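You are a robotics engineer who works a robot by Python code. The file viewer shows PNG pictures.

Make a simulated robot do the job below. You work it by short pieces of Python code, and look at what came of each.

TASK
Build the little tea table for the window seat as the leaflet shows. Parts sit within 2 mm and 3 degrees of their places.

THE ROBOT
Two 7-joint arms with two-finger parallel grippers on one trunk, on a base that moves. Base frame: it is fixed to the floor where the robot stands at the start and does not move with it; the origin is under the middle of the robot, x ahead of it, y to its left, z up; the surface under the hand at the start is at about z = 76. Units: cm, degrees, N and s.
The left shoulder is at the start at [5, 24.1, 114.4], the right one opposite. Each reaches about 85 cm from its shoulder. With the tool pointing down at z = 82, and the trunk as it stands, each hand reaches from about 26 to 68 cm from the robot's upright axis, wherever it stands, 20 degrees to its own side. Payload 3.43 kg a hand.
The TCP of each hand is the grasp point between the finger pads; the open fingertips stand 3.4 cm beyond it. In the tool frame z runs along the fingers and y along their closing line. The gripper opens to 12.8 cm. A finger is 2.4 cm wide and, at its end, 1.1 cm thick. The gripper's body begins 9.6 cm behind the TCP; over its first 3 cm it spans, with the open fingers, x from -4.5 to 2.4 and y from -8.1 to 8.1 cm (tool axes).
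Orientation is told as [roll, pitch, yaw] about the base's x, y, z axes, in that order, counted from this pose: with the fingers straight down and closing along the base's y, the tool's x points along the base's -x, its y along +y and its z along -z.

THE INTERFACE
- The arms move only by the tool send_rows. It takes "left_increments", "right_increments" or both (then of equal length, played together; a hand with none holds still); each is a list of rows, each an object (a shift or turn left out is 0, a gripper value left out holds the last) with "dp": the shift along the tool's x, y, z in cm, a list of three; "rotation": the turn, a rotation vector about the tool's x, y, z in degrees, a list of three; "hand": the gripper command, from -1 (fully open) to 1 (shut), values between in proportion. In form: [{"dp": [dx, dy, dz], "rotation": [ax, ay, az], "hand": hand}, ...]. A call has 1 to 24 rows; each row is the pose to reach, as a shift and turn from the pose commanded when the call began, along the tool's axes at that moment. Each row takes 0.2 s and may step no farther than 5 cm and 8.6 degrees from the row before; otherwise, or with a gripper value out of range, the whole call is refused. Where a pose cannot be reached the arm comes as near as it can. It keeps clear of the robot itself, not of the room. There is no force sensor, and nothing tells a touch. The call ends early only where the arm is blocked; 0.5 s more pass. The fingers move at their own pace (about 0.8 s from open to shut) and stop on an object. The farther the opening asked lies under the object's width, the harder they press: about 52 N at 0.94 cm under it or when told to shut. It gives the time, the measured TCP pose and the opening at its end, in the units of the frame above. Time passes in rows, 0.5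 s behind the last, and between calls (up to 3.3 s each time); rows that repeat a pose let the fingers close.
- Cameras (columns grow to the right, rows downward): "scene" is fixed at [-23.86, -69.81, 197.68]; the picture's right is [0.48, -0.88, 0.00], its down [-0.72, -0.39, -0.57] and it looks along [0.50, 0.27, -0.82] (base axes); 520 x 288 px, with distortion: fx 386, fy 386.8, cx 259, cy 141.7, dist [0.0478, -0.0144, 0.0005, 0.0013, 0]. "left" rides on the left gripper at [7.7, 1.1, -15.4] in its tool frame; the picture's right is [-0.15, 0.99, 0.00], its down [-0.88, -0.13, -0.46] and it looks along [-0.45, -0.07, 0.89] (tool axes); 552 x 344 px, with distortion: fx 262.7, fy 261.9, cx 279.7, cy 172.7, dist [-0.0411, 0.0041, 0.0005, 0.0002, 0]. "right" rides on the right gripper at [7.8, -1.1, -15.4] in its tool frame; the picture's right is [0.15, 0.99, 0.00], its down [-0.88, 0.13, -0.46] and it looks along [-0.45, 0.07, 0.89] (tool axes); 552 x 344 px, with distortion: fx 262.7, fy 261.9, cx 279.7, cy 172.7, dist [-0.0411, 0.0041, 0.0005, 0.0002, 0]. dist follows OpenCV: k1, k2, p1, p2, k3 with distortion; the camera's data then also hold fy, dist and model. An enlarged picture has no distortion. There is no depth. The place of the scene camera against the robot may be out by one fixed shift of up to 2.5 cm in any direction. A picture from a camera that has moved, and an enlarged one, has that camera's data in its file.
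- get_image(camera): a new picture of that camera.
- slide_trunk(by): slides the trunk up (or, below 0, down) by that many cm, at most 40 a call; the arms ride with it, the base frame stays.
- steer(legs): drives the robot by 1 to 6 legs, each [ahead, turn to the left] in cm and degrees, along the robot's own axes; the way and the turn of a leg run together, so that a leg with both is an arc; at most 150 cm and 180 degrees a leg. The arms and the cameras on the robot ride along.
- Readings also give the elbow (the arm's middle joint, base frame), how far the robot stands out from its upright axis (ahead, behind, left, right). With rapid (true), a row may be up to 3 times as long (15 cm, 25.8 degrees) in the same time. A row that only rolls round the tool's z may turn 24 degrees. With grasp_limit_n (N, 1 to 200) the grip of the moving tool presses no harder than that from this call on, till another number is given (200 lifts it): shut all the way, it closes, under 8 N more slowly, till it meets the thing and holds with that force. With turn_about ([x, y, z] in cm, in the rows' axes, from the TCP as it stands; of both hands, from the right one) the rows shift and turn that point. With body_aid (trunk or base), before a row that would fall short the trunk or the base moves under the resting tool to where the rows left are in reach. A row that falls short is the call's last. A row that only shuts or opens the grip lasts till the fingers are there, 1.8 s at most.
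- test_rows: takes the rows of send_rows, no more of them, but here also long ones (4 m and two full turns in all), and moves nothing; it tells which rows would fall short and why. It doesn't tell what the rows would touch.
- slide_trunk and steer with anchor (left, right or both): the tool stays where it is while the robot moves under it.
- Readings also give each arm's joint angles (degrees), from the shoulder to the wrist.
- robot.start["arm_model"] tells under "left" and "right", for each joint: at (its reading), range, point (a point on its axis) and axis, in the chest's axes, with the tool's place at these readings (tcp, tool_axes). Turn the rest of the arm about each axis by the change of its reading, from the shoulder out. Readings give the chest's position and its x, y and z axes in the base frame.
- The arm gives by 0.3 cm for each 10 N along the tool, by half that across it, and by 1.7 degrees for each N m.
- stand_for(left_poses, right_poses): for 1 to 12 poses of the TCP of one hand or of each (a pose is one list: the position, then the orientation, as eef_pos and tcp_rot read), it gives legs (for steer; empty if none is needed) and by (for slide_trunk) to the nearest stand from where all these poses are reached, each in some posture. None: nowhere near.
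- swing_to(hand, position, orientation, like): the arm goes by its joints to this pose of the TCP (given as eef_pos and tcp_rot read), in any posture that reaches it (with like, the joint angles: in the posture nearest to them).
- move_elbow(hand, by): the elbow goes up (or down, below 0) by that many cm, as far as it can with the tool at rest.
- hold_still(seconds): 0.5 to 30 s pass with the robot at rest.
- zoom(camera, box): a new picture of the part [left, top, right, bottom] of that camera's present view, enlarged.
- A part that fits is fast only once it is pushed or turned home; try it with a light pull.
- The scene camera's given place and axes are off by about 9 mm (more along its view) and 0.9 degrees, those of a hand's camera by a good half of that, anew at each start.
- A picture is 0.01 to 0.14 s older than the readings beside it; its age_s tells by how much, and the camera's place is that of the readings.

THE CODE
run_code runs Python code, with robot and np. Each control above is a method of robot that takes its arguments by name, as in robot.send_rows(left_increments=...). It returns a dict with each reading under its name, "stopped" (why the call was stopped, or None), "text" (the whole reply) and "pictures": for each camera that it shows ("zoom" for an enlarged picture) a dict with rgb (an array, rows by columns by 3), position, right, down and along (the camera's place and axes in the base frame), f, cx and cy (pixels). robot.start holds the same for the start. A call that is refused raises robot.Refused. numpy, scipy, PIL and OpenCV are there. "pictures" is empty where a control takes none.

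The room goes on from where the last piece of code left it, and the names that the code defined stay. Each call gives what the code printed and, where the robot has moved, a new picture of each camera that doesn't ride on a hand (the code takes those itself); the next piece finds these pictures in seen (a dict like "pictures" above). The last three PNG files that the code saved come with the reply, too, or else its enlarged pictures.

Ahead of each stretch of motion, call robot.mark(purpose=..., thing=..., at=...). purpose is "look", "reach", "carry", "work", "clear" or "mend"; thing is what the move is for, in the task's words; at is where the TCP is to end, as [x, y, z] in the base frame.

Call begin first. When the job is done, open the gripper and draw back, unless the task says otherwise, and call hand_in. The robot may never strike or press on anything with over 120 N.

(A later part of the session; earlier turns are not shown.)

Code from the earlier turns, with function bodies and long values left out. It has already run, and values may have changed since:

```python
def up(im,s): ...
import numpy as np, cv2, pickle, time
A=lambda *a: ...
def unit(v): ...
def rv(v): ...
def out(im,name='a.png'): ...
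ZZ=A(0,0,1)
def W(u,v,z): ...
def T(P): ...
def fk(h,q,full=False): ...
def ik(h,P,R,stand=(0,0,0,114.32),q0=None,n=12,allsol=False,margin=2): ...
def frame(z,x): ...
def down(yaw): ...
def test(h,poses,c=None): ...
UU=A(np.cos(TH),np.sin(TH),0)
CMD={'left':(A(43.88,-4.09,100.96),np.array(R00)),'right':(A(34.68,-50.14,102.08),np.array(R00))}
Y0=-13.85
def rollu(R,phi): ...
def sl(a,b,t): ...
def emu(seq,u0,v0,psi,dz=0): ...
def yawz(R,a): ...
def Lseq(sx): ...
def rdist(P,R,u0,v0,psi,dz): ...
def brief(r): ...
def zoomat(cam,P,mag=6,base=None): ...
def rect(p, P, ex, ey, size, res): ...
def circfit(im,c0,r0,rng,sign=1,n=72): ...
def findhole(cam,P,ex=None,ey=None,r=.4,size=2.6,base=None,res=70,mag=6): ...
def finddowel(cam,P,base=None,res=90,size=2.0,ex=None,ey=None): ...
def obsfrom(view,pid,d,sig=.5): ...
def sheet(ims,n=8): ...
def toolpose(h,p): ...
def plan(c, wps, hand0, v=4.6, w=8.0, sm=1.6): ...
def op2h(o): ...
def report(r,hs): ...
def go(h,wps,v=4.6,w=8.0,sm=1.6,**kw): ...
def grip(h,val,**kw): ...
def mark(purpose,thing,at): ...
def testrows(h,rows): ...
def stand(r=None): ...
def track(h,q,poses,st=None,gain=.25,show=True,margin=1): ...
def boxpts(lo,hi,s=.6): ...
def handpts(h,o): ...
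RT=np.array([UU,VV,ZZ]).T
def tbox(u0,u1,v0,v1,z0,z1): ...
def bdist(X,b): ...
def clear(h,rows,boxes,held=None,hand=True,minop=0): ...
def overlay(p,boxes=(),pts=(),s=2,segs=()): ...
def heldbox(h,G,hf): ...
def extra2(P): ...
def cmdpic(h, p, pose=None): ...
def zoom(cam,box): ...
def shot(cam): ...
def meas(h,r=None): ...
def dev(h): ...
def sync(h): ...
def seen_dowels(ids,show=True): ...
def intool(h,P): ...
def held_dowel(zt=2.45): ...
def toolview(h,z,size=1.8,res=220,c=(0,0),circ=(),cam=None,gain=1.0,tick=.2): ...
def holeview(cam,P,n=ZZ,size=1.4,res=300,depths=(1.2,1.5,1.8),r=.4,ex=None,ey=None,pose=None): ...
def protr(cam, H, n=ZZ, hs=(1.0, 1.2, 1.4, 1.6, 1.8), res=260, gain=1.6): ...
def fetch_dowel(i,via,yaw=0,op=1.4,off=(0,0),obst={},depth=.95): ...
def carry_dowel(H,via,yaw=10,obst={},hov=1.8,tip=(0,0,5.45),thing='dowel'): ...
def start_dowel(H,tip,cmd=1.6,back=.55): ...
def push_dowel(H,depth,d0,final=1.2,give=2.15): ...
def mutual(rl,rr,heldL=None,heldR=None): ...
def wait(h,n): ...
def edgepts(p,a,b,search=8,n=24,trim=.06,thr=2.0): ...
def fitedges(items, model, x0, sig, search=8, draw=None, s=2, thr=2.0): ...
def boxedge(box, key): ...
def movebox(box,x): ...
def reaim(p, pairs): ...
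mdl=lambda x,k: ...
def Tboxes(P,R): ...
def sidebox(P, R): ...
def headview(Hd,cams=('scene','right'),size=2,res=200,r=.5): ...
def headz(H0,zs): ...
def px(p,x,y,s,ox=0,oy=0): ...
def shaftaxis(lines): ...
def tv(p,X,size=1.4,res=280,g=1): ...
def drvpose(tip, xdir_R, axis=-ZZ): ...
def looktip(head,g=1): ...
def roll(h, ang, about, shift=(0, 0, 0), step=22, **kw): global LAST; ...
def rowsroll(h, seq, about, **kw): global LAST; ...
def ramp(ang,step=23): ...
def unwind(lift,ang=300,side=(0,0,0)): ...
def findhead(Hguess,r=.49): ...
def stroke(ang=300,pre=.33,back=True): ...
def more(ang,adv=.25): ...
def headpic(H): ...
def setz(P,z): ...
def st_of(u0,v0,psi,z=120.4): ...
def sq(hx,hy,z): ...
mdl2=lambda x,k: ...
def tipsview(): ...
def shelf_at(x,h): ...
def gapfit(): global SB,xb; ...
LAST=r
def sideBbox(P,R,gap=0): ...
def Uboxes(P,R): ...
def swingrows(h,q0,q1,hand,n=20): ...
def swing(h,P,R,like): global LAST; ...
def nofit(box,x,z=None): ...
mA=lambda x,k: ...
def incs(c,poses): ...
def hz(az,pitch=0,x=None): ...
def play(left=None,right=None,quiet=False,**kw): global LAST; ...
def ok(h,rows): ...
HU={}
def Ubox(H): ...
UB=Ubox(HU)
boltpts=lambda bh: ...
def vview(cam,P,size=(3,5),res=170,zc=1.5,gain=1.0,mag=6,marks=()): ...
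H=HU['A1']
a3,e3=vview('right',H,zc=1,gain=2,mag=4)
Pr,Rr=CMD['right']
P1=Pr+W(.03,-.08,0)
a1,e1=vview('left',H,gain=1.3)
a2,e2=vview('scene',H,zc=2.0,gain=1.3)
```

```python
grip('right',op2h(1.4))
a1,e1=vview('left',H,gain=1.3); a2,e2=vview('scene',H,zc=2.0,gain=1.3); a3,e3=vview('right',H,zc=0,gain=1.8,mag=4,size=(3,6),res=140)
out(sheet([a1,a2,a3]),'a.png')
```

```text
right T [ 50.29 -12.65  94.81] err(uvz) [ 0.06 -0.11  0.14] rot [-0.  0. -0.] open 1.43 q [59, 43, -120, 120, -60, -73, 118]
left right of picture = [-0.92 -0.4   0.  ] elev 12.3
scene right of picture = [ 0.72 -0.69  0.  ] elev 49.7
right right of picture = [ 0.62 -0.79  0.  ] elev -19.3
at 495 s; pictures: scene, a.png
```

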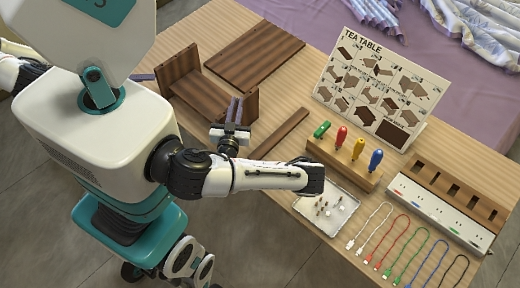

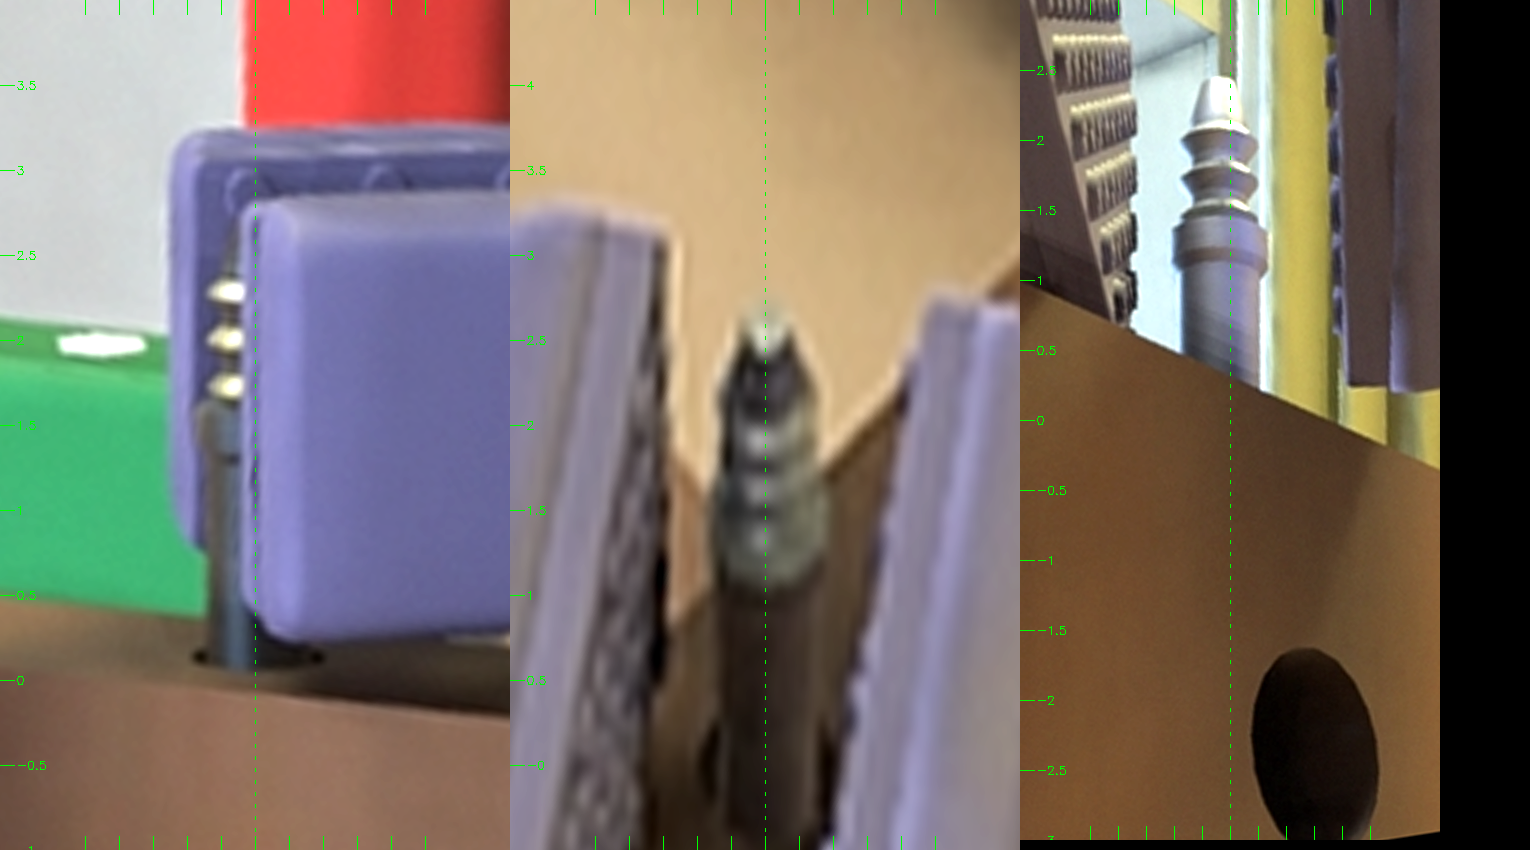

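```python
import dis,io
def lines(f):
    o={}
    for ins in dis.get_instructions(f):
        ln=ins.positions.lineno if hasattr(ins,'positions') and ins.positions else ins.starts_line
        if ins.opname.startswith(('LOAD','STORE','BINARY_OP','COMPARE','UNARY','BUILD_TUPLE','BUILD_LIST')) : o.setdefault(ln,[]).append(('='if ins.opname.startswith('STORE') else '')+(str(ins.argrepr).replace('NULL + ','').replace(' + NULL','').replace('NULL|self + ','.') or ins.opname[:7]+str(ins.arg)))
    for k in o: print(k,' '.join(x[:30] for x in o[k]))
for f in (fetch_dowel,carry_dowel,start_dowel,push_dowel,seen_dowels): print('##',f.__name__); lines(f)
```

```text
## fetch_dowel
4 down Y0 yaw + =R PTS 'd' i ZZ 5.0 * + =Pd
5 plan CMD 'right' via, Pd ZZ 5 * + R op2h op BUILD_T3 Pd None None 2.5 BUILD_T4 BUILD_L2 + HAND 'right' =rows
6 clear 'right' rows 1 None dict ENV BUILD_T1 obst =cl testrows 'right' rows =t print len rows cl, t
7 'every row' t min <code object <genexpr> at 0x7f cl values|self 0.8 bool(>) LOAD_ASNone
8 mark 'reach' 'dowel' PTS 'd' i ZZ 2.45 * + play rows ('right',)
9 seen_dowels DOW False =sh np linalg norm|self sh 0.6 bool(<) LOAD_ASNone
10 PTS 'd' i sh + W off 0 off 1 0 + =Pt
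11 go 'right' Pt ZZ 4.0 * + None None 1.2 BUILD_T4 Pt ZZ 3.4 depth - * + None None 1.0 BUILD_T4 BUILD_L2 1 True ('sm', 'quiet')
12 zoomat 'right' Pt 5 'rgb' =a grip 'right' 1 =r DOW remove|self i
13 out np hstack|self a zoomat 'right' Pt 5 'rgb' BUILD_L2 'c.png'
14 r
## carry_dowel
3 down Y0 yaw + =R, H ZZ hov * + R A tip @ - =Ph CMD 'right' =c
4 plan c, c 0 ZZ 4 * + None None 2.5 BUILD_T4 BUILD_L1 via + Ph ZZ 1.5 * + R BUILD_T2 Ph None None 1.5 BUILD_T4 BUILD_L2 + 1 =rows
5 clear 'right' rows 2 None dict ENV BUILD_T1 obst dowelpts =cl testrows 'right' rows =t print len rows cl, t
6 'every row' t min <code object <genexpr> at 0x7f cl values|self 1.2 bool(>) LOAD_ASNone
7 mark 'carry' thing, H ZZ 4.4 * + play rows ('right',)
8 findhole 'right' H 2.2 ('size',) =d print 'hole' T d 'P' 'off' T d 'P' H - round d 'r' 3 round d 'e' 2 d
## start_dowel
10 CMD 'right' 1 =R, H R A tip @ - =Pe dev 'right' =d0
11 mark 'work' 'dowel' Pe ZZ 1.0 * -
12 go 'right' Pe ZZ 0.5 * + None None 1.0 BUILD_T4 Pe ZZ cmd * - None None 0.5 BUILD_T4 BUILD_L2 1 True ('sm', 'quiet') dev 'right' =d, d 2 d0 2 - =give
13 print 'give' round give 2 'depth' round cmd, give - 2 cmd, give - d0 BUILD_T2
## push_dowel
15 H ZZ 3.4 * + =Pc CMD 'right' 0 =c 3.0 depth - =top_
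16 c copy|self =Pu, H 2 5.45 + depth - 0.1 - Pu 2 =STORE_SNone
17 play Pu CMD 'right' 1 1 BUILD_T3 Pu CMD 'right' 1 op2h 1.5 BUILD_T3 Pu CMD 'right' 1 op2h 1.5 BUILD_T3 Pu CMD 'right' 1 op2h 1.5 BUILD_T3 BUILD_L4 plan Pu CMD 'right' 1 BUILD_T2 Pc ZZ top_ 0.7 + * + None None 1.2 BUILD_T4 BUILD_L1 op2h 1.5 0.6 ('sm',) + True ('right', 'quiet')
18 protr 'right' H (1.2, 1.8, 2.4) ('hs',) =a grip 'right' 1 True ('quiet',)
19 mark 'work' 'dowel' Pc ZZ final * +
20 final 0.15 + give - =zc
21 go 'right' Pc ZZ top_ 0.3 - * + None None 0.8 BUILD_T4 Pc ZZ zc * + None None 0.5 BUILD_T4 BUILD_L2 1 True ('sm', 'quiet') dev 'right' =d print 'give' round d 2 d0 2 - 2 'reading' round zc, d 2 + d0 2 - 2
22 mark 'clear' 'dowel' Pc ZZ final 1.5 + * +
23 go 'right' Pc ZZ final 0.6 + * + None 1 1.3 BUILD_T4 Pc ZZ final 1.4 + * + None op2h 1.9 0.7 BUILD_T4 Pc ZZ final 1.5 + * + None op2h 1.9 0.08 BUILD_T4 BUILD_L3 0.8 True ('sm', 'quiet')
24 out np hstack|self a protr 'right' H, final final 0.6 + BUILD_T2 ('hs',) BUILD_L2
## seen_dowels
4 shot 'right' =b, ids i =i, i finddowel 'right' PTS 'd' i b ('base',) =i =D ids i BUILD_L0 =i abs D i 'r' 0.21 - 0.012 bool(<) D i 'e' 0.6 bool(<) i =i =ok =i =i
5 D ok BUILD_T2 <code object res at 0x7f6e303e =res
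7 least_squares res np zeros|self 3 =s print 'ok' ok 'shift' T s x 'res' abs s fun max|self round|self 3
8 show out sheet ids i BUILD_L0 =i D i 'im' =i 10 =i
9 s x
at 495 s; pictures: none, as the robot has not moved
```

```python
Pr,Rr=CMD['right']
OB=dict(UB); OB['boltA']=(HU['A1']+ZZ*1.3,RT,A(.36,.36,1.35))
via=[(Pr+ZZ*3.4,Rr,op2h(1.4),2),(W(55,-15,102),hz(28,22)),(W(57,-25,99),hz(15,55)),(W(54.5,-46,93),hz(4,82))]
r=fetch_dowel(1,via,0,1.4,(0,0),UB)
```

```text
20 {'table': (4.76, 18), 'rack': (6.35, 17), 'drivers': (5.35, 17), 'Tkey': (5.1, 11), 'tray': (3.51, 18), 'A': (2.64, 0)} every row is in reach
right T [ 54.84 -56.42  84.27] err(uvz) [ 0.09 -0.    0.13] rot [0.1 0.2 0. ] open 1.43 q [88, 74, -116, 82, 94, -62, 17]
ok [1, 3, 4, 6, 7, 8] shift [-0.02   0.162 -0.155] res 0.039
right T [ 54.77 -56.21  81.58] err(uvz) [0.04 0.04 0.14] rot [ 0.1 -0.  -0. ] open 0.59 q [87, 72, -121, 80, 96, -57, 17]
at 502 s; pictures: scene, c.png
```

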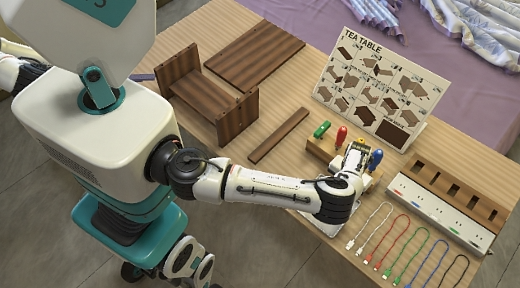

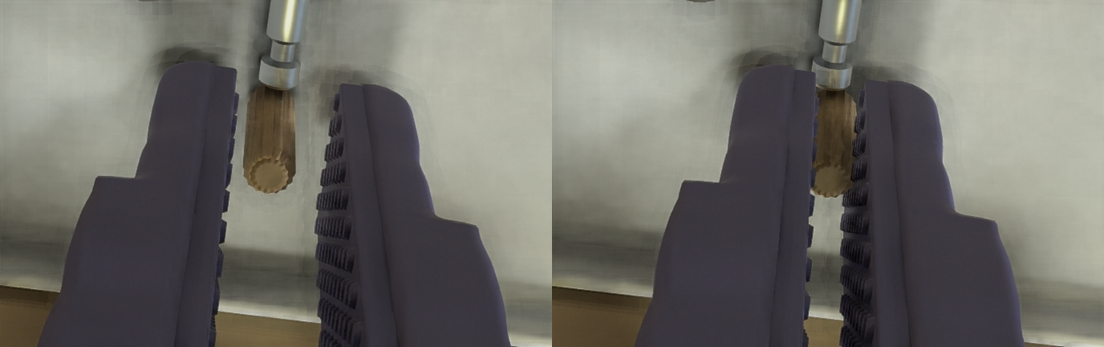

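```python
d=carry_dowel(HU['A2'],[(W(55,-42,95),down(Y0+3)),(W(58,-20,103),down(Y0+8))],10,OB)
b=shot('right'); ims=[d['im']]
for k in('A0',):
    e=findhole('right',HU[k],size=2.2,base=b); print(k,T(e['P']-HU[k]),e['r']); ims.append(e['im'])
a1,e1=vview('left',HU['A2'],gain=1.3); a2,e2=vview('scene',HU['A2'],gain=1.3)
out(sheet([a1,a2]+ims),'a.png'); dev('right')
```

```text
15 {'table': (5.59, 0), 'rack': (6.36, 0), 'drivers': (5.29, 0), 'Tkey': (6.14, 4), 'tray': (4.34, 0), 'A': (1.8, 12), 'boltA': (4.93, 12)} every row is in reach
right T [ 59.29 -11.01 100.65] err(uvz) [ 0.04 -0.13  0.25] rot [ 0.1 -0.1 -0. ] open 0.59 q [100, 16, -104, 72, 102, -82, 54]
hole [ 59.057 -10.814  93.15 ] off [-0.195  0.066  0.   ] 0.384 0.17
A0 [0.6 0.6 0. ] 0.14742856556863998
left right of picture = [-0.87 -0.5   0.  ] elev 11.6
scene right of picture = [ 0.69 -0.73  0.  ] elev 48.3
right dev [ 0.08 -0.05  0.28] [ 0.11 -0.08 -0.12]
at 505 s; pictures: scene
```

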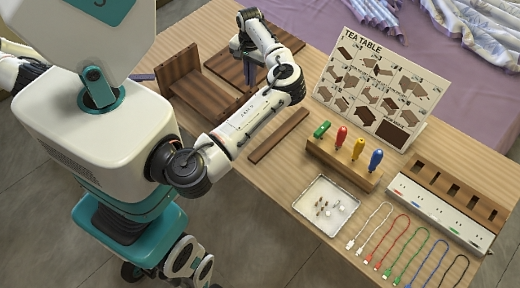

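```python
out(sheet([a1,a2,d['im']]),'a.png')
```

```text
at 505 s; pictures: a.png
```

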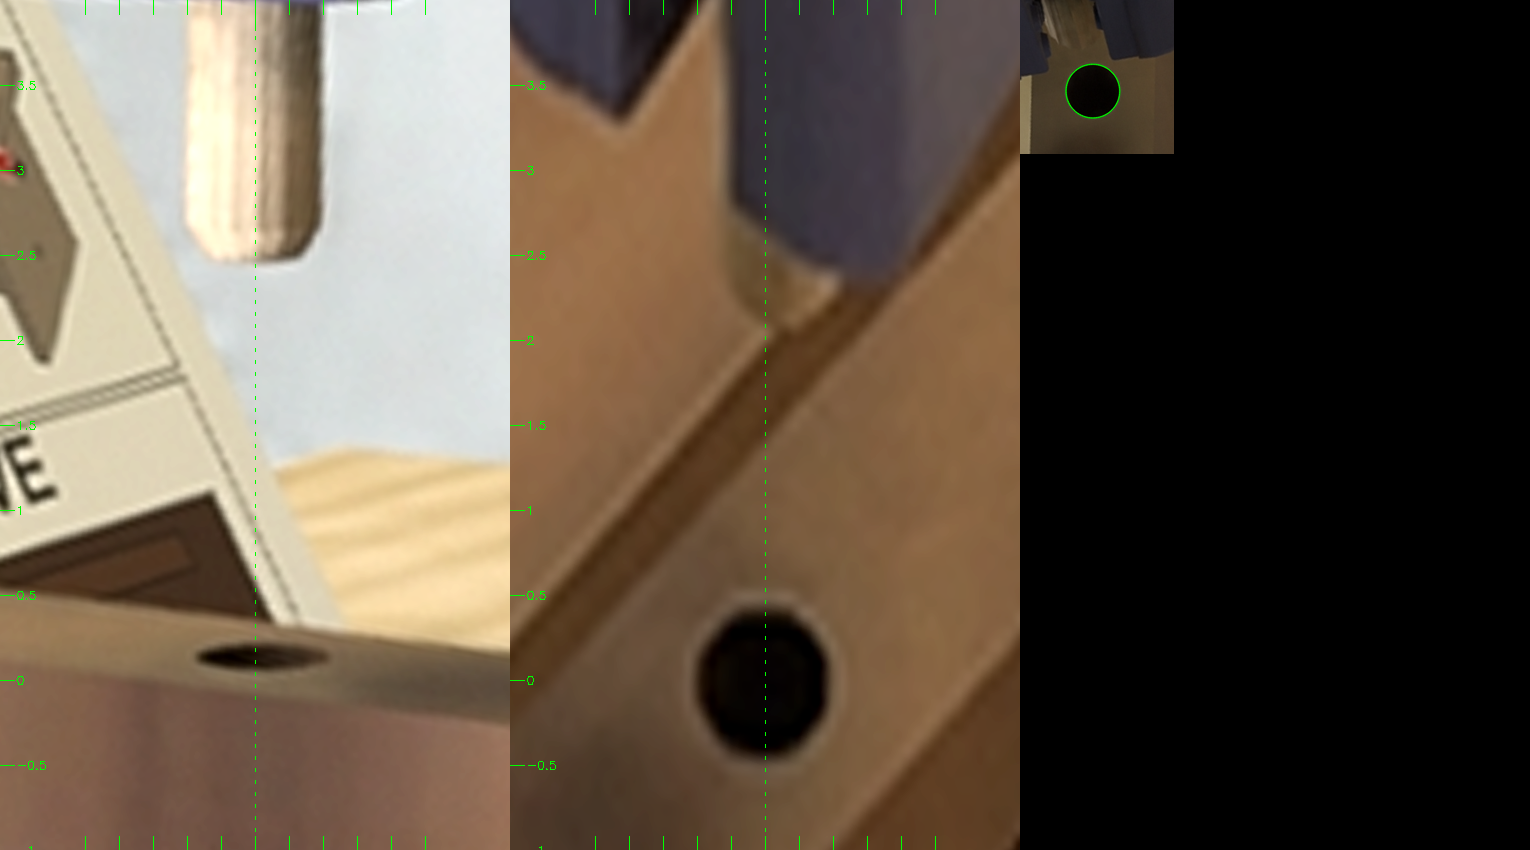

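```python
Hc=HU['A2']+W(-.16,.09,-.4)
dep,d0=start_dowel(Hc,(0,0,5.45))
a1,e1=vview('left',HU['A2'],gain=1.3); out(a1,'a.png')
```

```text
right dev [ 0.08 -0.05  0.28] [ 0.11 -0.08 -0.12]
right dev [ 0.23 -0.05  0.85] [-0.05 -0.51 -0.22]
give 0.57 depth 1.03
left right of picture = [-0.87 -0.5   0.  ] elev 11.6
at 507 s; pictures: scene, a.png
```

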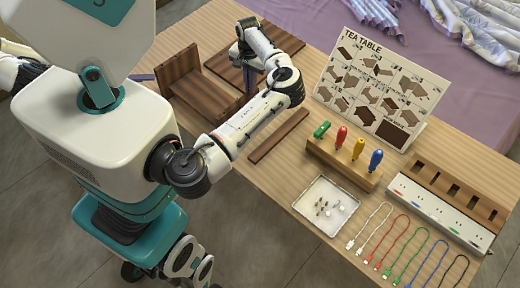

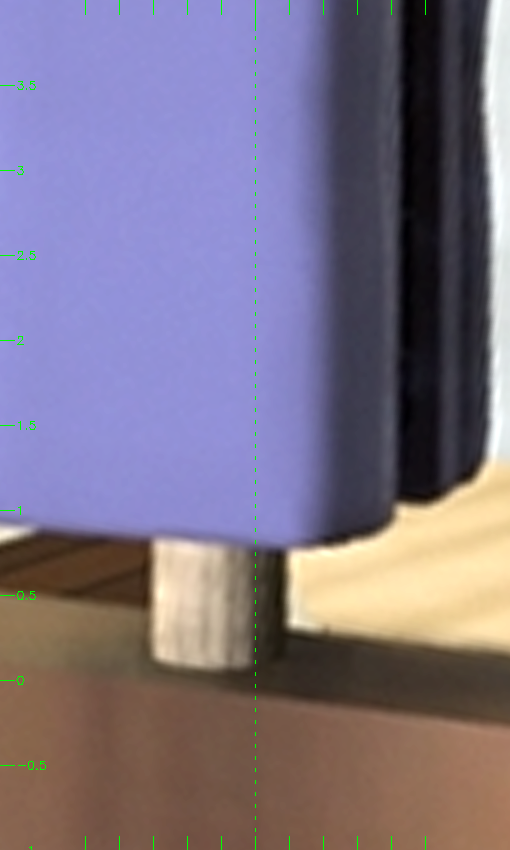

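```python
push_dowel(Hc,dep,d0,final=1.2,give=2.15)
a1,e1=vview('left',HU['A2'],gain=1.3); a2,e1=vview('left',HU['A1'],gain=1.3); out(sheet([a1,a2]),'b.png')
s=shot('scene')
for k in ('A0','B0','B1','B2'):
    e=findhole('scene',HU[k],base=s); print(k,np.round(T(e['P']-HU[k]),2),round(e['r'],2))
```

```text
right dev [-0.04  0.14  2.5 ] [ 0.31 -0.52 -0.34]
give 2.22 reading 1.42
left right of picture = [-0.87 -0.5   0.  ] elev 11.6
left right of picture = [-0.92 -0.4   0.  ] elev 12.3
A0 [-0.02  0.    0.  ] 0.39
B0 [-0.02 -0.01  0.  ] 0.39
B1 [ 0.01 -0.01  0.  ] 0.39
B2 [ 0. -0.  0.] 0.39
at 513 s; pictures: scene, a.png, b.png
```

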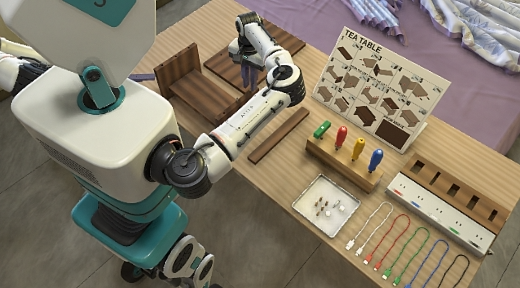

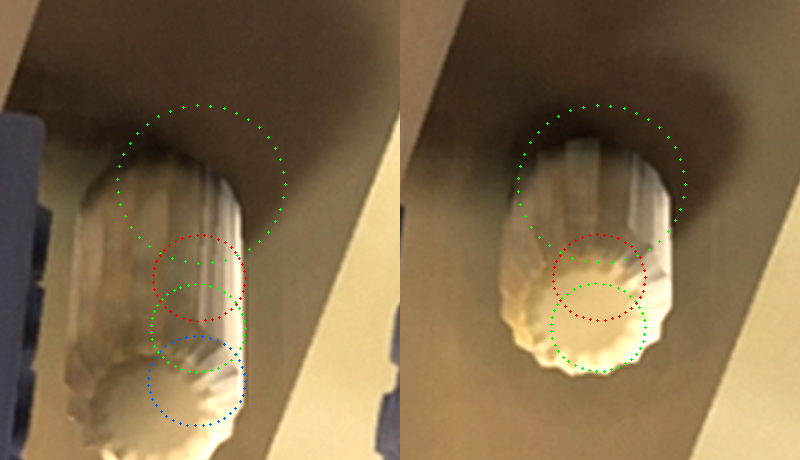

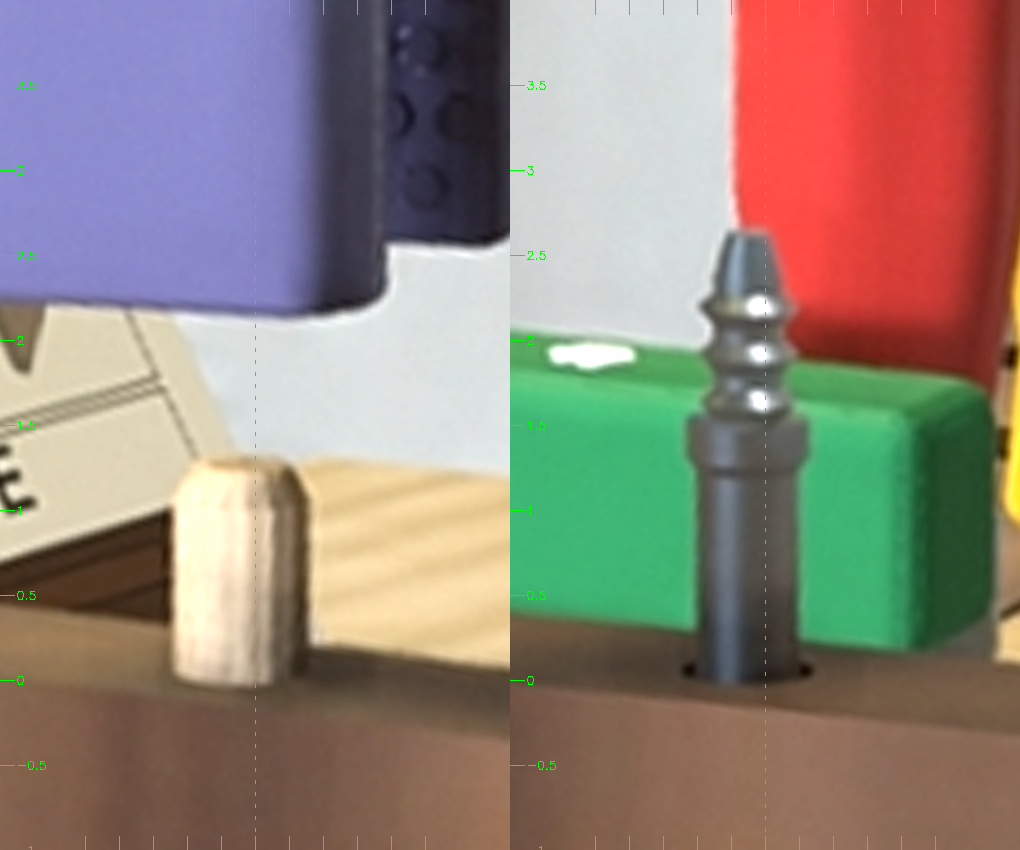

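```python
d0=dev('right'); Pr,Rr=CMD['right']; print(T(Pr), T(Pr)[2]+d0[2])
ZE=Pr[2]+d0[2]-2.35   # measured TCP height with the fingertips on the edge
print('ZE',ZE)
Hb=setz(HU['A1'],0)+W(-.08,.05,0)+Rr[:,1]*.5
mark('work','cam bolt',Hb+ZZ*(ZE+1.1))
go('right',[(Pr+ZZ*.9-UU*1.0,Rr,op2h(1.2),2),(Hb+ZZ*(ZE+3.25),Rr,1,2.5)],sm=.8)
a1,e1=vview('left',HU['A1'],gain=1.3); a2,e2=vview('scene',HU['A1'],gain=1.3)
out(sheet([a1,a2,up(zoomat('right',HU['A1']+ZZ*2.5,6)['rgb'],1)]),'a.png'); d0=dev('right')
```

```text
right dev [0.08 0.08 0.09] [-0.07 -0.02  0.16]
[ 59.092 -10.789  98.85 ] 98.93513494278457
ZE 96.58513494278458
right T [ 52.6  -10.24  99.9 ] err(uvz) [ 0.02 -0.06  0.06] rot [ 0.3 -0.2  0.3] open 0.0 q [102, 20, -105, 90, 101, -79, 67]
left right of picture = [-0.92 -0.4   0.  ] elev 12.3
scene right of picture = [ 0.72 -0.69  0.  ] elev 49.7
right dev [ 0.06 -0.    0.03] [ 0.33 -0.23  0.18]
at 514 s; pictures: scene, a.png
```

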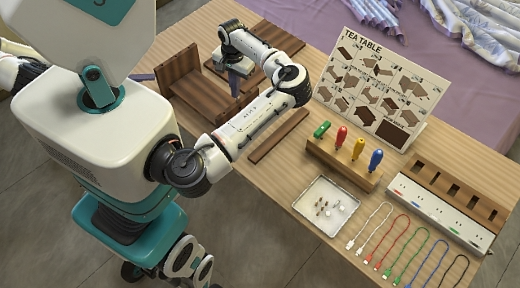

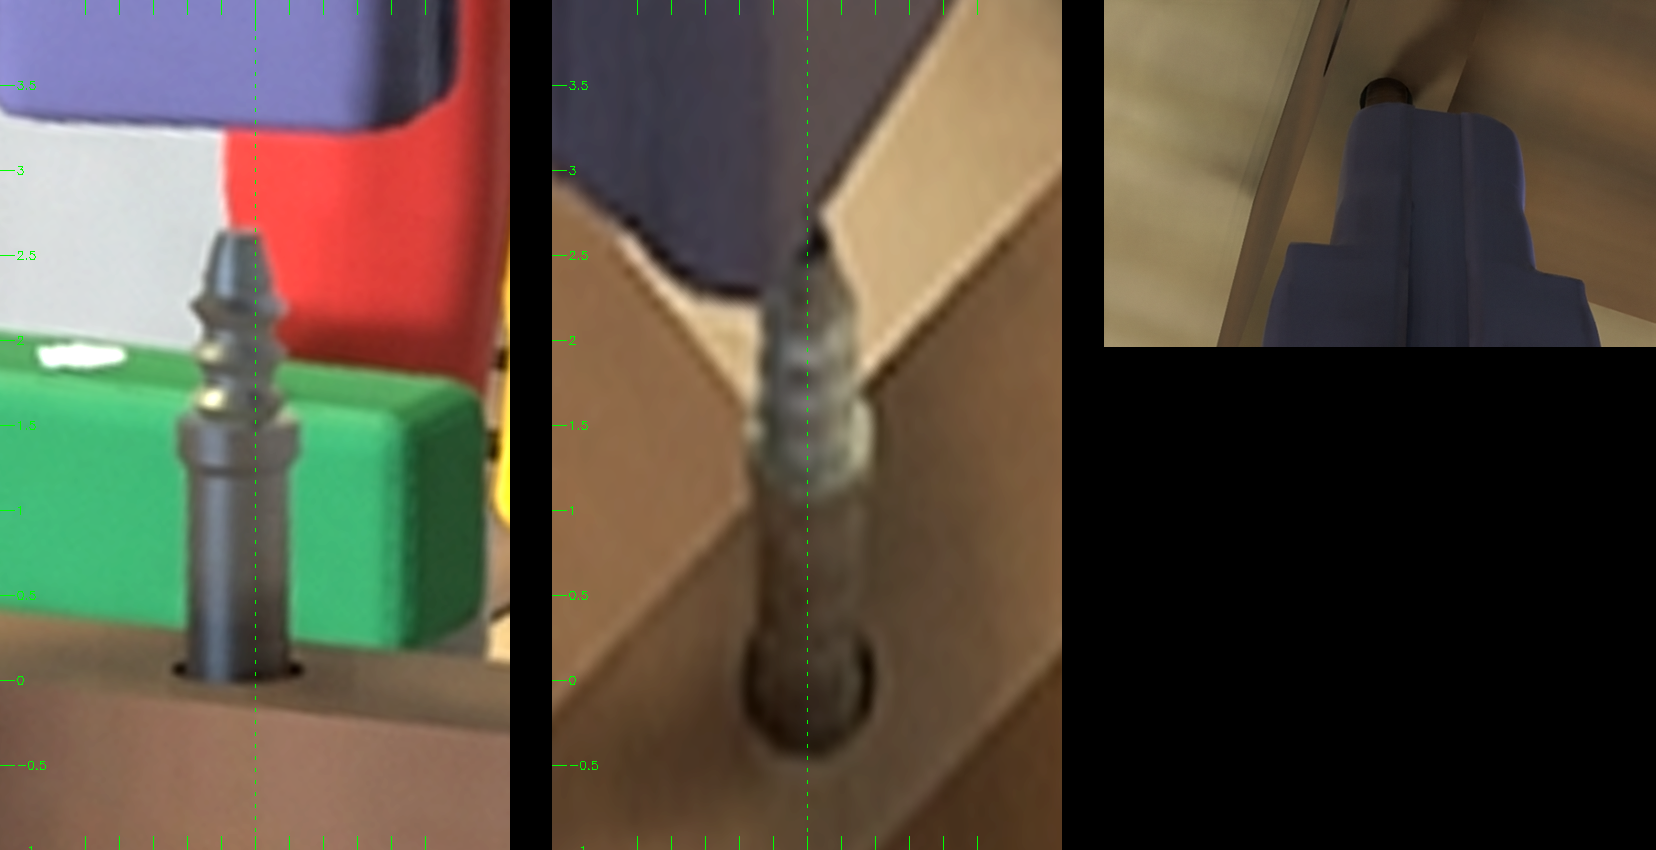

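```python
Hb=Hb-Rr[:,1]*.12
go('right',[(Hb+ZZ*(ZE+2.5),Rr,1,.7),(Hb+ZZ*(ZE+1.1-1.3),Rr,1,.5)],sm=.8); d=dev('right'); print('tip height',CMD['right'][0][2]+d[2]-ZE)
a1,e1=vview('left',HU['A1'],gain=1.3); out(a1,'a.png')
```

```text
right T [ 52.59 -10.32  97.38] err(uvz) [-0.01 -0.03  0.99] rot [ 0.5 -0.3  0.3] open 0.0 q [100, 20, -107, 89, 100, -76, 67]
right dev [ 0.05 -0.05  1.02] [ 0.47 -0.29  0.24]
tip height 0.8217791674211128
left right of picture = [-0.92 -0.4   0.  ] elev 12.5
at 516 s; pictures: scene, a.png
```

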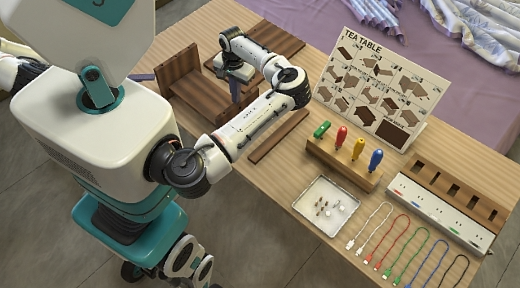

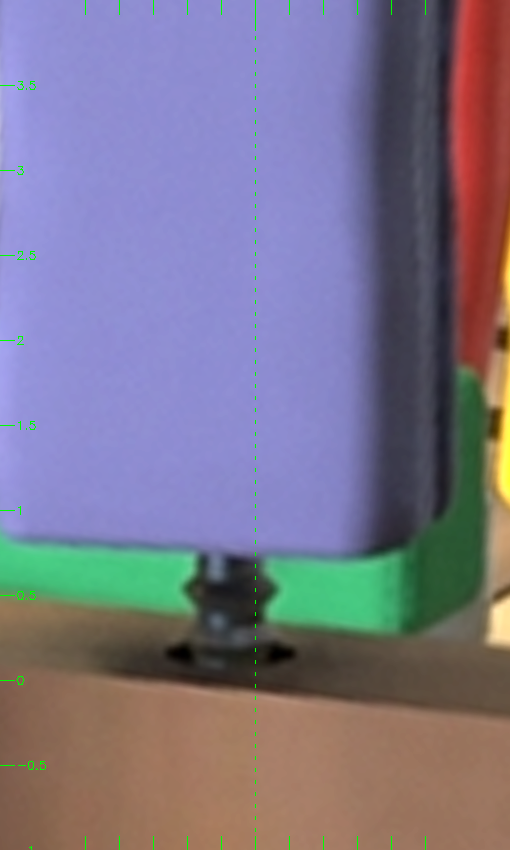

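```python
go('right',[(Hb+ZZ*(ZE+1.1-2.0),Rr,1,.5)],sm=.5); d=dev('right'); print('tip height',CMD['right'][0][2]+d[2]-ZE)
a1,e1=vview('left',HU['A1'],gain=1.3)
OB=dict(UB); OB['pinsA']=(HU['A1']+ZZ*.6+UU*3.2,RT,A(3.7,.5,.65))
Pr,Rr=CMD['right']
via=[(Hb+ZZ*(ZE+3.5),Rr,1,2.5),(W(52,-20,100.5),down(Y0+8),op2h(1.35)),(W(50,-45,92),down(Y0))]
r=fetch_dowel(3,via,0,1.35,(0,0),{})
a2,e1=vview('left',HU['A1'],gain=1.3); out(sheet([a1,a2]),'a.png')
```

```text
right T [ 52.73 -10.28  97.5 ] err(uvz) [0.13 0.02 1.81] rot [ 0.2 -0.6  0.2] open 0.0 q [100, 19, -107, 89, 99, -76, 67]
right dev [ 0.19 -0.01  1.76] [ 0.25 -0.62  0.11]
tip height 0.8551060413067688
left right of picture = [-0.92 -0.4   0.  ] elev 12.5
15 {'table': (4.76, 13), 'tray': (3.51, 13)} every row is in reach
right T [ 49.76 -51.51  84.28] err(uvz) [-0.14  0.04  0.14] rot [ 0.1 -0.1 -0. ] open 1.3 q [93, 79, -122, 100, 85, -61, 32]
ok [3, 4, 6, 7, 8] shift [ 0.159  0.102 -0.083] res 0.032
right T [ 50.09 -51.43  81.65] err(uvz) [0.03 0.02 0.14] rot [ 0.1 -0.  -0. ] open 0.61 q [89, 76, -123, 97, 85, -56, 32]
left right of picture = [-0.92 -0.4   0.  ] elev 12.3
at 522 s; pictures: scene, c.png, a.png
```

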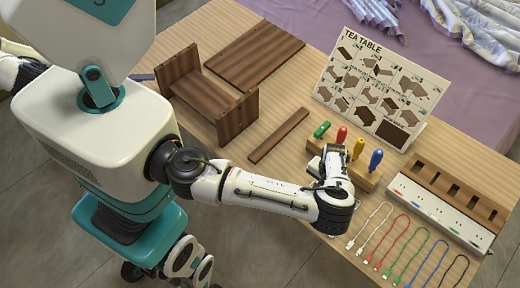

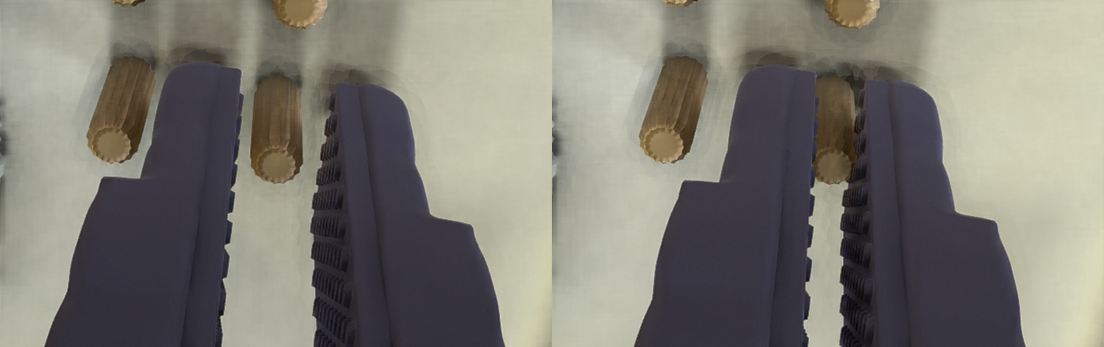

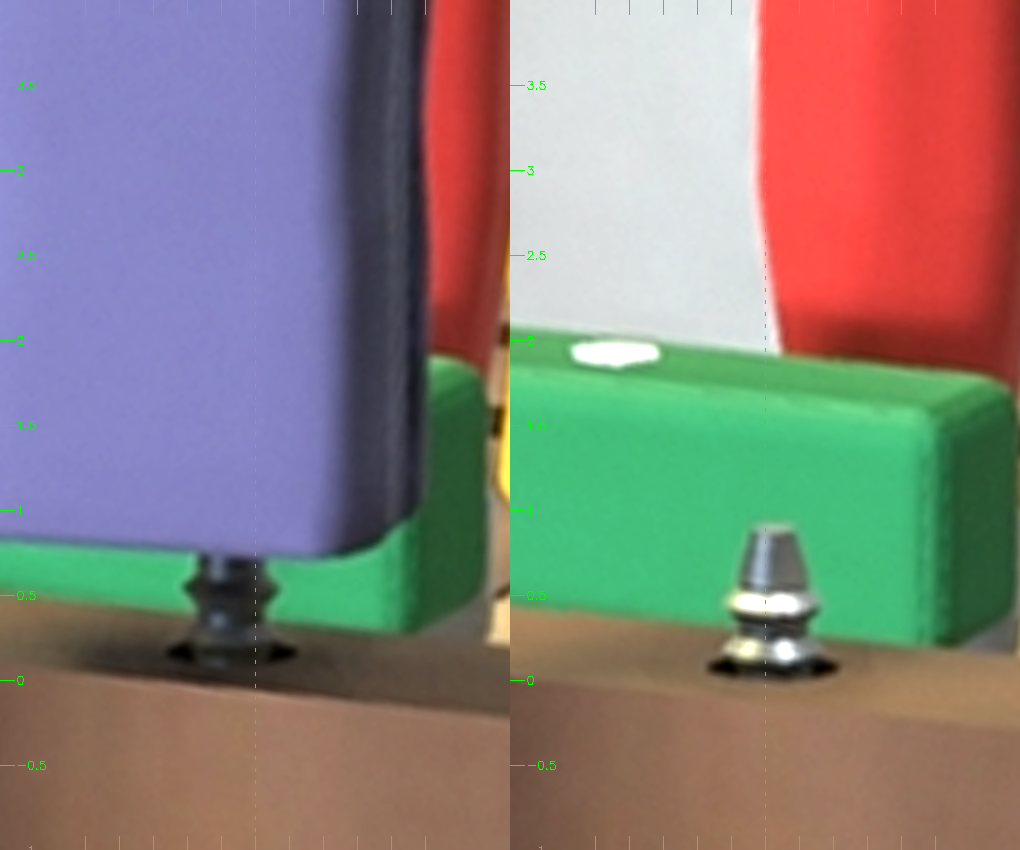

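```python
def aim_hole(H,dz=0.05):
    d=dev('right'); e=findhole('right',H-ZZ*(d[2]+dz),size=2.2); print('hole off',np.round(T(e['P']-H),2),round(e['r'],3),round(e['e'],2))
    assert abs(e['r']-.39)<.025 and e['e']<.6 and np.linalg.norm(setz(e['P']-H,0))<.6
    return e['P']
d=carry_dowel(HU['A0'],[(W(49,-42,95),down(Y0+3)),(W(47,-19,102.5),down(Y0+8))],10,OB)
Hc=aim_hole(HU['A0'])
dep,d0=start_dowel(Hc,(0,0,5.45))
a1,e1=vview('left',HU['A0'],gain=1.3); out(a1,'a.png')
```

```text
14 {'table': (6.21, 0), 'tray': (4.96, 0), 'A': (1.8, 11), 'pinsA': (5.27, 11)} every row is in reach
right T [ 46.33 -10.49 100.59] err(uvz) [0.04 0.08 0.19] rot [ 0.2 -0.1 -0. ] open 0.61 q [103, 22, -103, 104, 100, -79, 79]
hole [ 46.231 -10.697  93.15 ] off [-0.054 -0.133  0.   ] 0.383 0.25
right dev [0.06 0.06 0.18] [ 0.22 -0.06 -0.21]
hole off [ 0.02 -0.11 -0.23] 0.385 0.3
right dev [0.06 0.06 0.18] [ 0.22 -0.06 -0.21]
right dev [0.11 0.04 0.78] [ 0.32 -0.21 -0.2 ]
give 0.6 depth 1.0
left right of picture = [-0.96 -0.29  0.  ] elev 12.8
at 527 s; pictures: scene, a.png
```

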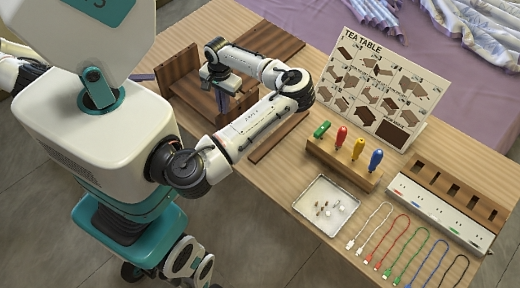

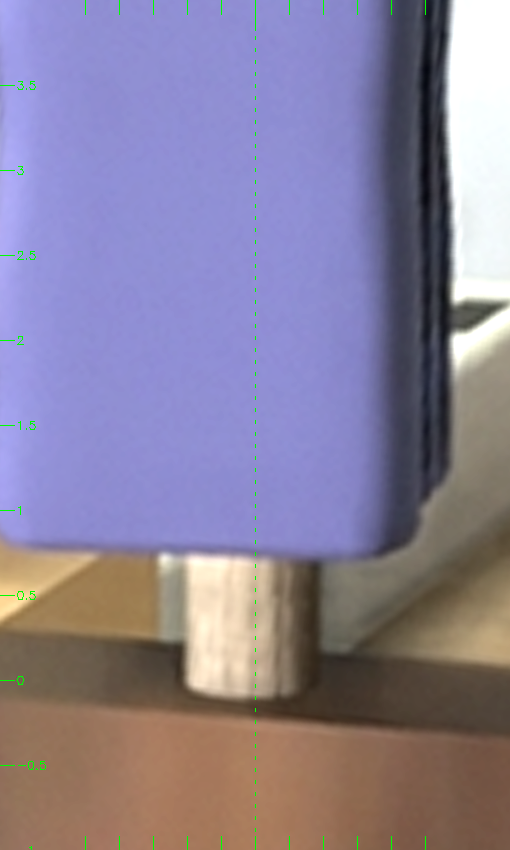

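```python
push_dowel(Hc-ZZ*.1,dep,d0,final=1.2,give=2.15)
a1,e1=vview('left',HU['A0'],gain=1.3); out(a1,'b.png')
st2=st_of(10.4+.2,-9.7,42.3,123.0); print(st2,stand())
qR=LAST['right_joint angles']
def base_move(P,R,s0,s1):
    Q=rv([0,0,s1[2]-s0[2]]); return Q@(A(P)-A(s0[0],s0[1],0))+A(s1[0],s1[1],0),Q@R
res=track('right',qR,[(W(50,-45,95),down(Y0)),(W(51.5,-56.3,80),down(Y0)),(W(51,-54,88),down(Y0)),(W(44,-38,101),down(Y0+20))])
P2,R2=base_move(W(44,-38,101),down(Y0+20),stand(),st2); print(T(P2))
BH2=A(-2.87,0,3.33)
for az in (50,65):
  for sg in (1,-1):
    Rh=hz(az,0,ZZ); Ph=HU['B1']+ZZ-Rh@BH2; print(az,sg)
    Rm=hz(az,45,-ZZ)@rv([0,0,sg*90])
    res2=track('right',res[-1][0],[(P2,R2),(W(56,8,103),Rm),(Ph,Rh)],st2)
print('dowels'); res3=track('right',res[-1][0],[(P2,R2),(W(58,-25,101),down(Y0+10)),(W(50,-50,92),down(Y0)),(W(47.5,-51.5,81.5),down(Y0)),(W(50,-48,92),down(Y0)),(W(58,-22,102),down(Y0+25)),(W(60,22.2,100),down(Y0+50)),(W(60,22.2,96),down(Y0+50)),(W(47,22.2,98),down(Y0+50))],st2)
```

```text
right dev [0.03 0.16 2.15] [ 0.43 -0.58 -0.16]
give 1.97 reading 1.17
left right of picture = [-0.96 -0.29  0.  ] elev 12.9
(np.float64(7.969818795296489), np.float64(-11.95541669579688), 28.449999999999996, 123.0) (1.47, -13.3, np.float64(-3.594919841821524), 123.17)
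[ 50 -45  95] [ 101   79 -111  111   88  -80   43] elb [ 13 -54   1] 
[ 52 -56  80] [  80   76 -115   86   90  -55   21] elb [ 14 -54  -2] 
[ 51 -54  88] [  87   83 -108   98   87  -69   26] elb [ 11 -55  -1] 
[ 44 -38 101] [ 97  77 -95 128  93 -91  41] elb [ 14 -54   1] 
[ 57.485 -10.363 101.   ]
50 1
[ 57 -10 101] [ 97  77 -95 128  93 -91  41] elb [ 14 -54   1] 
[ 56   8 103] [ 80  58 -88 140  38 -79 169] elb [ 23 -49  -3] 
[51 20 97] [-20 -20 -16 113 -11  -7 167] elb [ -3 -13 -28] 
50 -1
[ 57 -10 101] [ 97  77 -95 128  93 -91  41] elb [ 14 -54   1] 
[ 56   8 103] [  94   57 -103  140   39  -75   -5] elb [ 24 -49   1] 
[51 20 97] [  83   11 -140  113  -19 -105  -46] elb [ 35 -29  -5] 
65 1
[ 57 -10 101] [ 97  77 -95 128  93 -91  41] elb [ 14 -54   1] 
[ 56   8 103] [ 82  67 -90 139  45 -61 150] elb [ 19 -52  -2] 
[52 19 97] [-12   3 -19 115  16 -13 164] elb [  0 -25 -31] 
65 -1
[ 57 -10 101] [ 97  77 -95 128  93 -91  41] elb [ 14 -54   1] 
[ 56   8 103] [ 91  66 -99 139  45 -58 -27] elb [ 19 -52   0] 
[52 19 97] [  70   36 -124  115  -48  -75  -59] elb [ 29 -41 -10] 
dowels
[ 57 -10 101] [ 97  77 -95 128  93 -91  41] elb [ 14 -54   1] 
[ 58 -25 101] [ 96 109 -91 134  92 -95  57] elb [ -3 -54  -1] 
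[ 50 -50  92] [  76  146 -106  122   88  -64   12] elb [-19 -43   5] ERR 3.5
[ 48 -51  82] [  78  142 -128  113   79  -45   14] elb [-18 -44   4] 
[ 50 -48  92] [  64  146 -105  125   92  -53   17] elb [-17 -43  10] ERR 0.6
[ 58 -22 102] [ 56 106 -55 134  98 -85  48] elb [  0 -54   5] 
[ 60  22 100] [  82   13  -72   60   74 -100   37] elb [ 35 -29  -4] 
[60 22 96] [ 79  13 -74  59  74 -95  36] elb [ 35 -29  -6] 
[47 22 98] [ 78  10 -76  80  77 -99  60] elb [ 35 -28  -6]
at 533 s; pictures: scene, a.png, b.png
```

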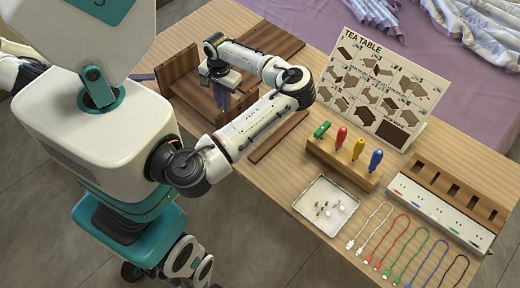

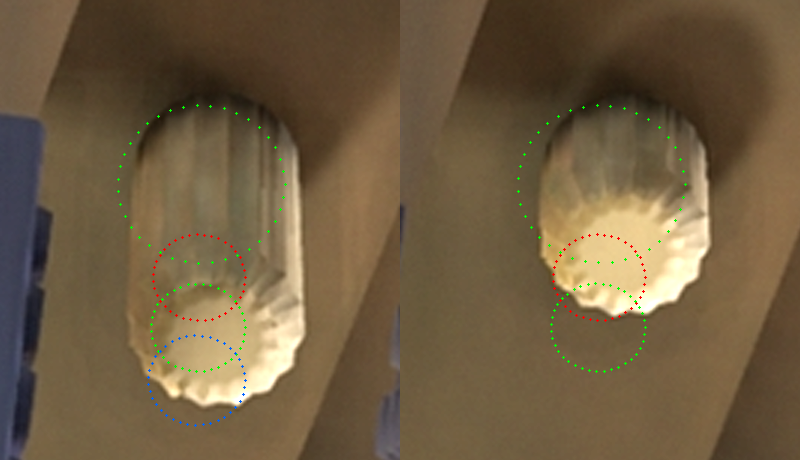

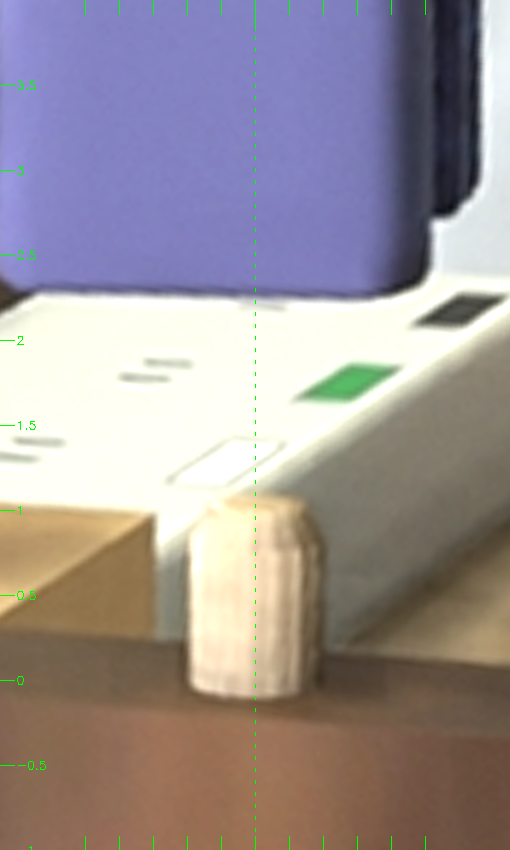

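```python
ims=[]
for c in('left','scene'):
    for k in('A0','A1','A2'):
        ims.append(vview(c,HU[k],size=(2,2.6),res=240,zc=.6,gain=1.3)[0])
out(sheet(ims,3),'a.png')
```

```text
left right of picture = [-0.96 -0.29  0.  ] elev 12.9
left right of picture = [-0.92 -0.4   0.  ] elev 12.3
left right of picture = [-0.87 -0.5   0.  ] elev 11.6
scene right of picture = [ 0.76 -0.65  0.  ] elev 51.1
scene right of picture = [ 0.72 -0.69  0.  ] elev 49.7
scene right of picture = [ 0.69 -0.73  0.  ] elev 48.3
at 533 s; pictures: a.png
```

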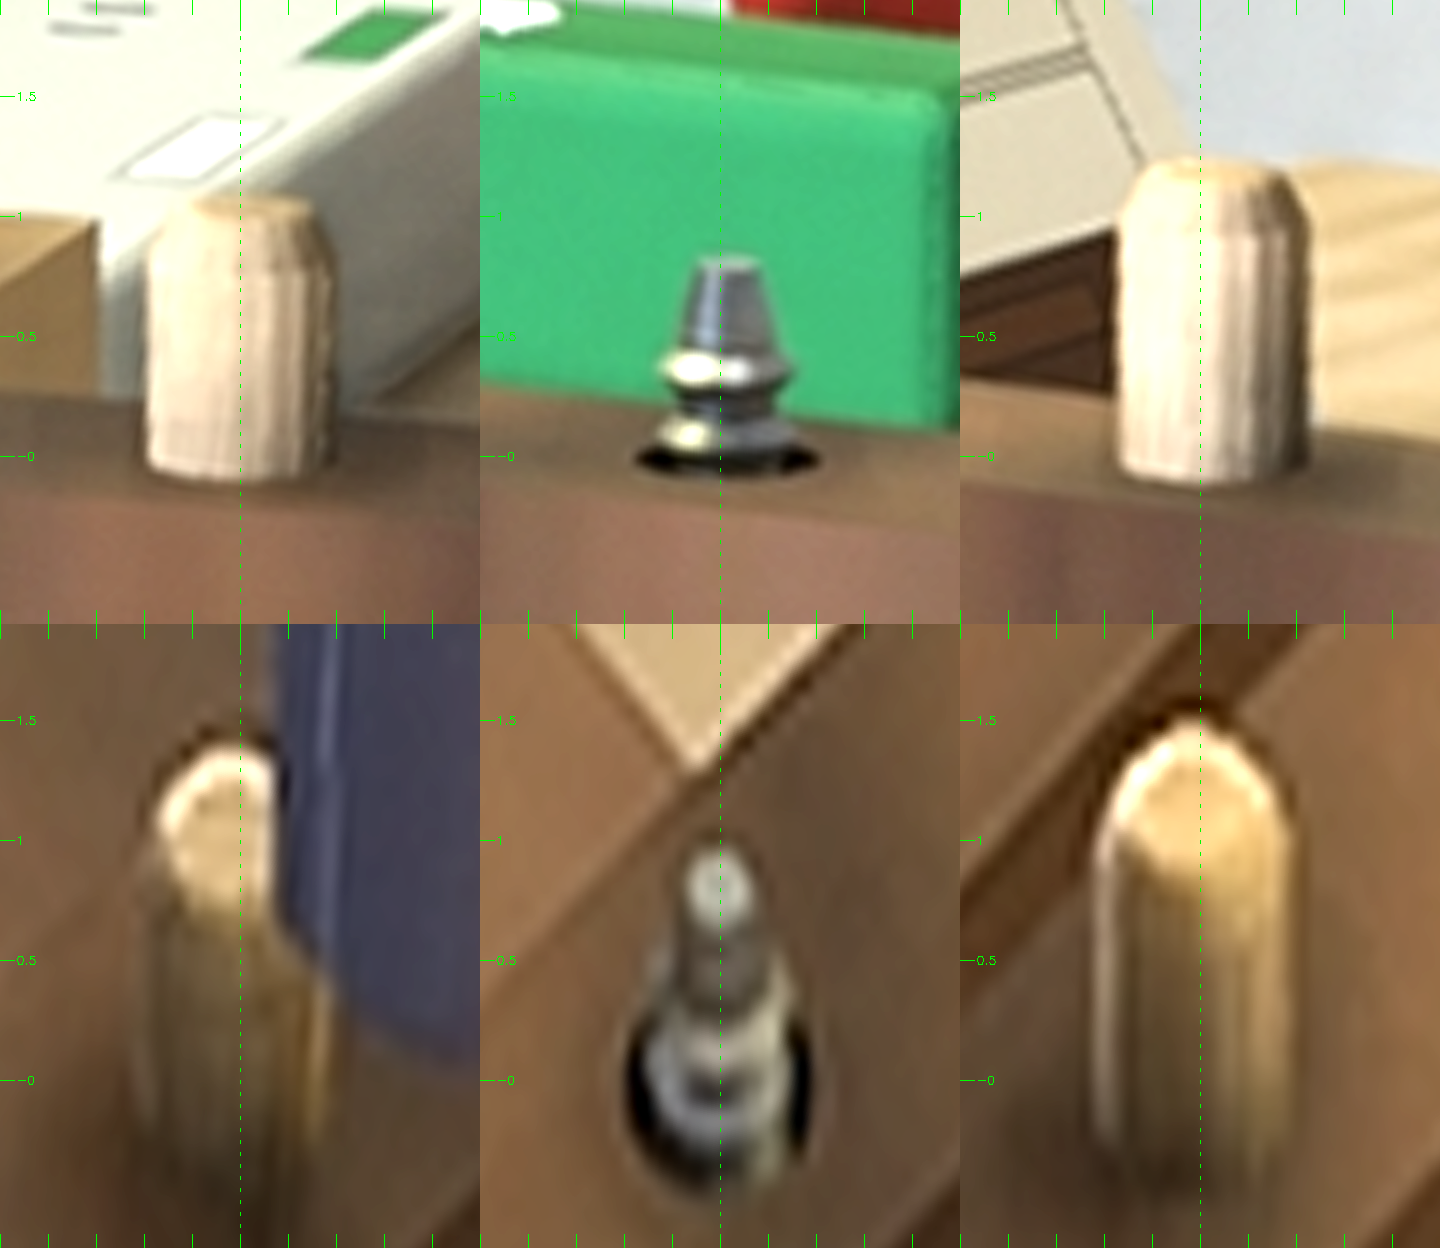

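```python
Pr,Rr=CMD['right']; P2=setz(HU['A2'],0)+W(-.05,0,0)
mark('work','dowel',P2+ZZ*(ZE+1.05))
go('right',[(P2+ZZ*(ZE+2.3),Rr,1,4),(P2+ZZ*(ZE+1.6),Rr,1,.8)],sm=.8,quiet=True); d0=dev('right')
go('right',[(P2+ZZ*(ZE+1.05-2.55-d0[2]),Rr,1,.6)],sm=.8); d=dev('right'); print('give',d[2]-d0[2],'tip height',CMD['right'][0][2]+d[2]-ZE)
out(vview('left',HU['A2'],size=(2,2.6),res=240,zc=.6,gain=1.3)[0],'a.png')
```

```text
right dev [0.14 0.11 0.2 ] [ 0.05  0.2  -0.2 ]
right T [ 59.51 -10.79  97.62] err(uvz) [0.31 0.09 2.73] rot [ 0.4 -1.  -0.2] open 0.0 q [97, 16, -106, 72, 100, -78, 54]
right dev [0.33 0.16 2.72] [ 0.45 -1.06 -0.31]
give 2.517660749754583 tip height 1.017660749754583
left right of picture = [-0.86 -0.5   0.  ] elev 11.7
at 536 s; pictures: scene, a.png
```

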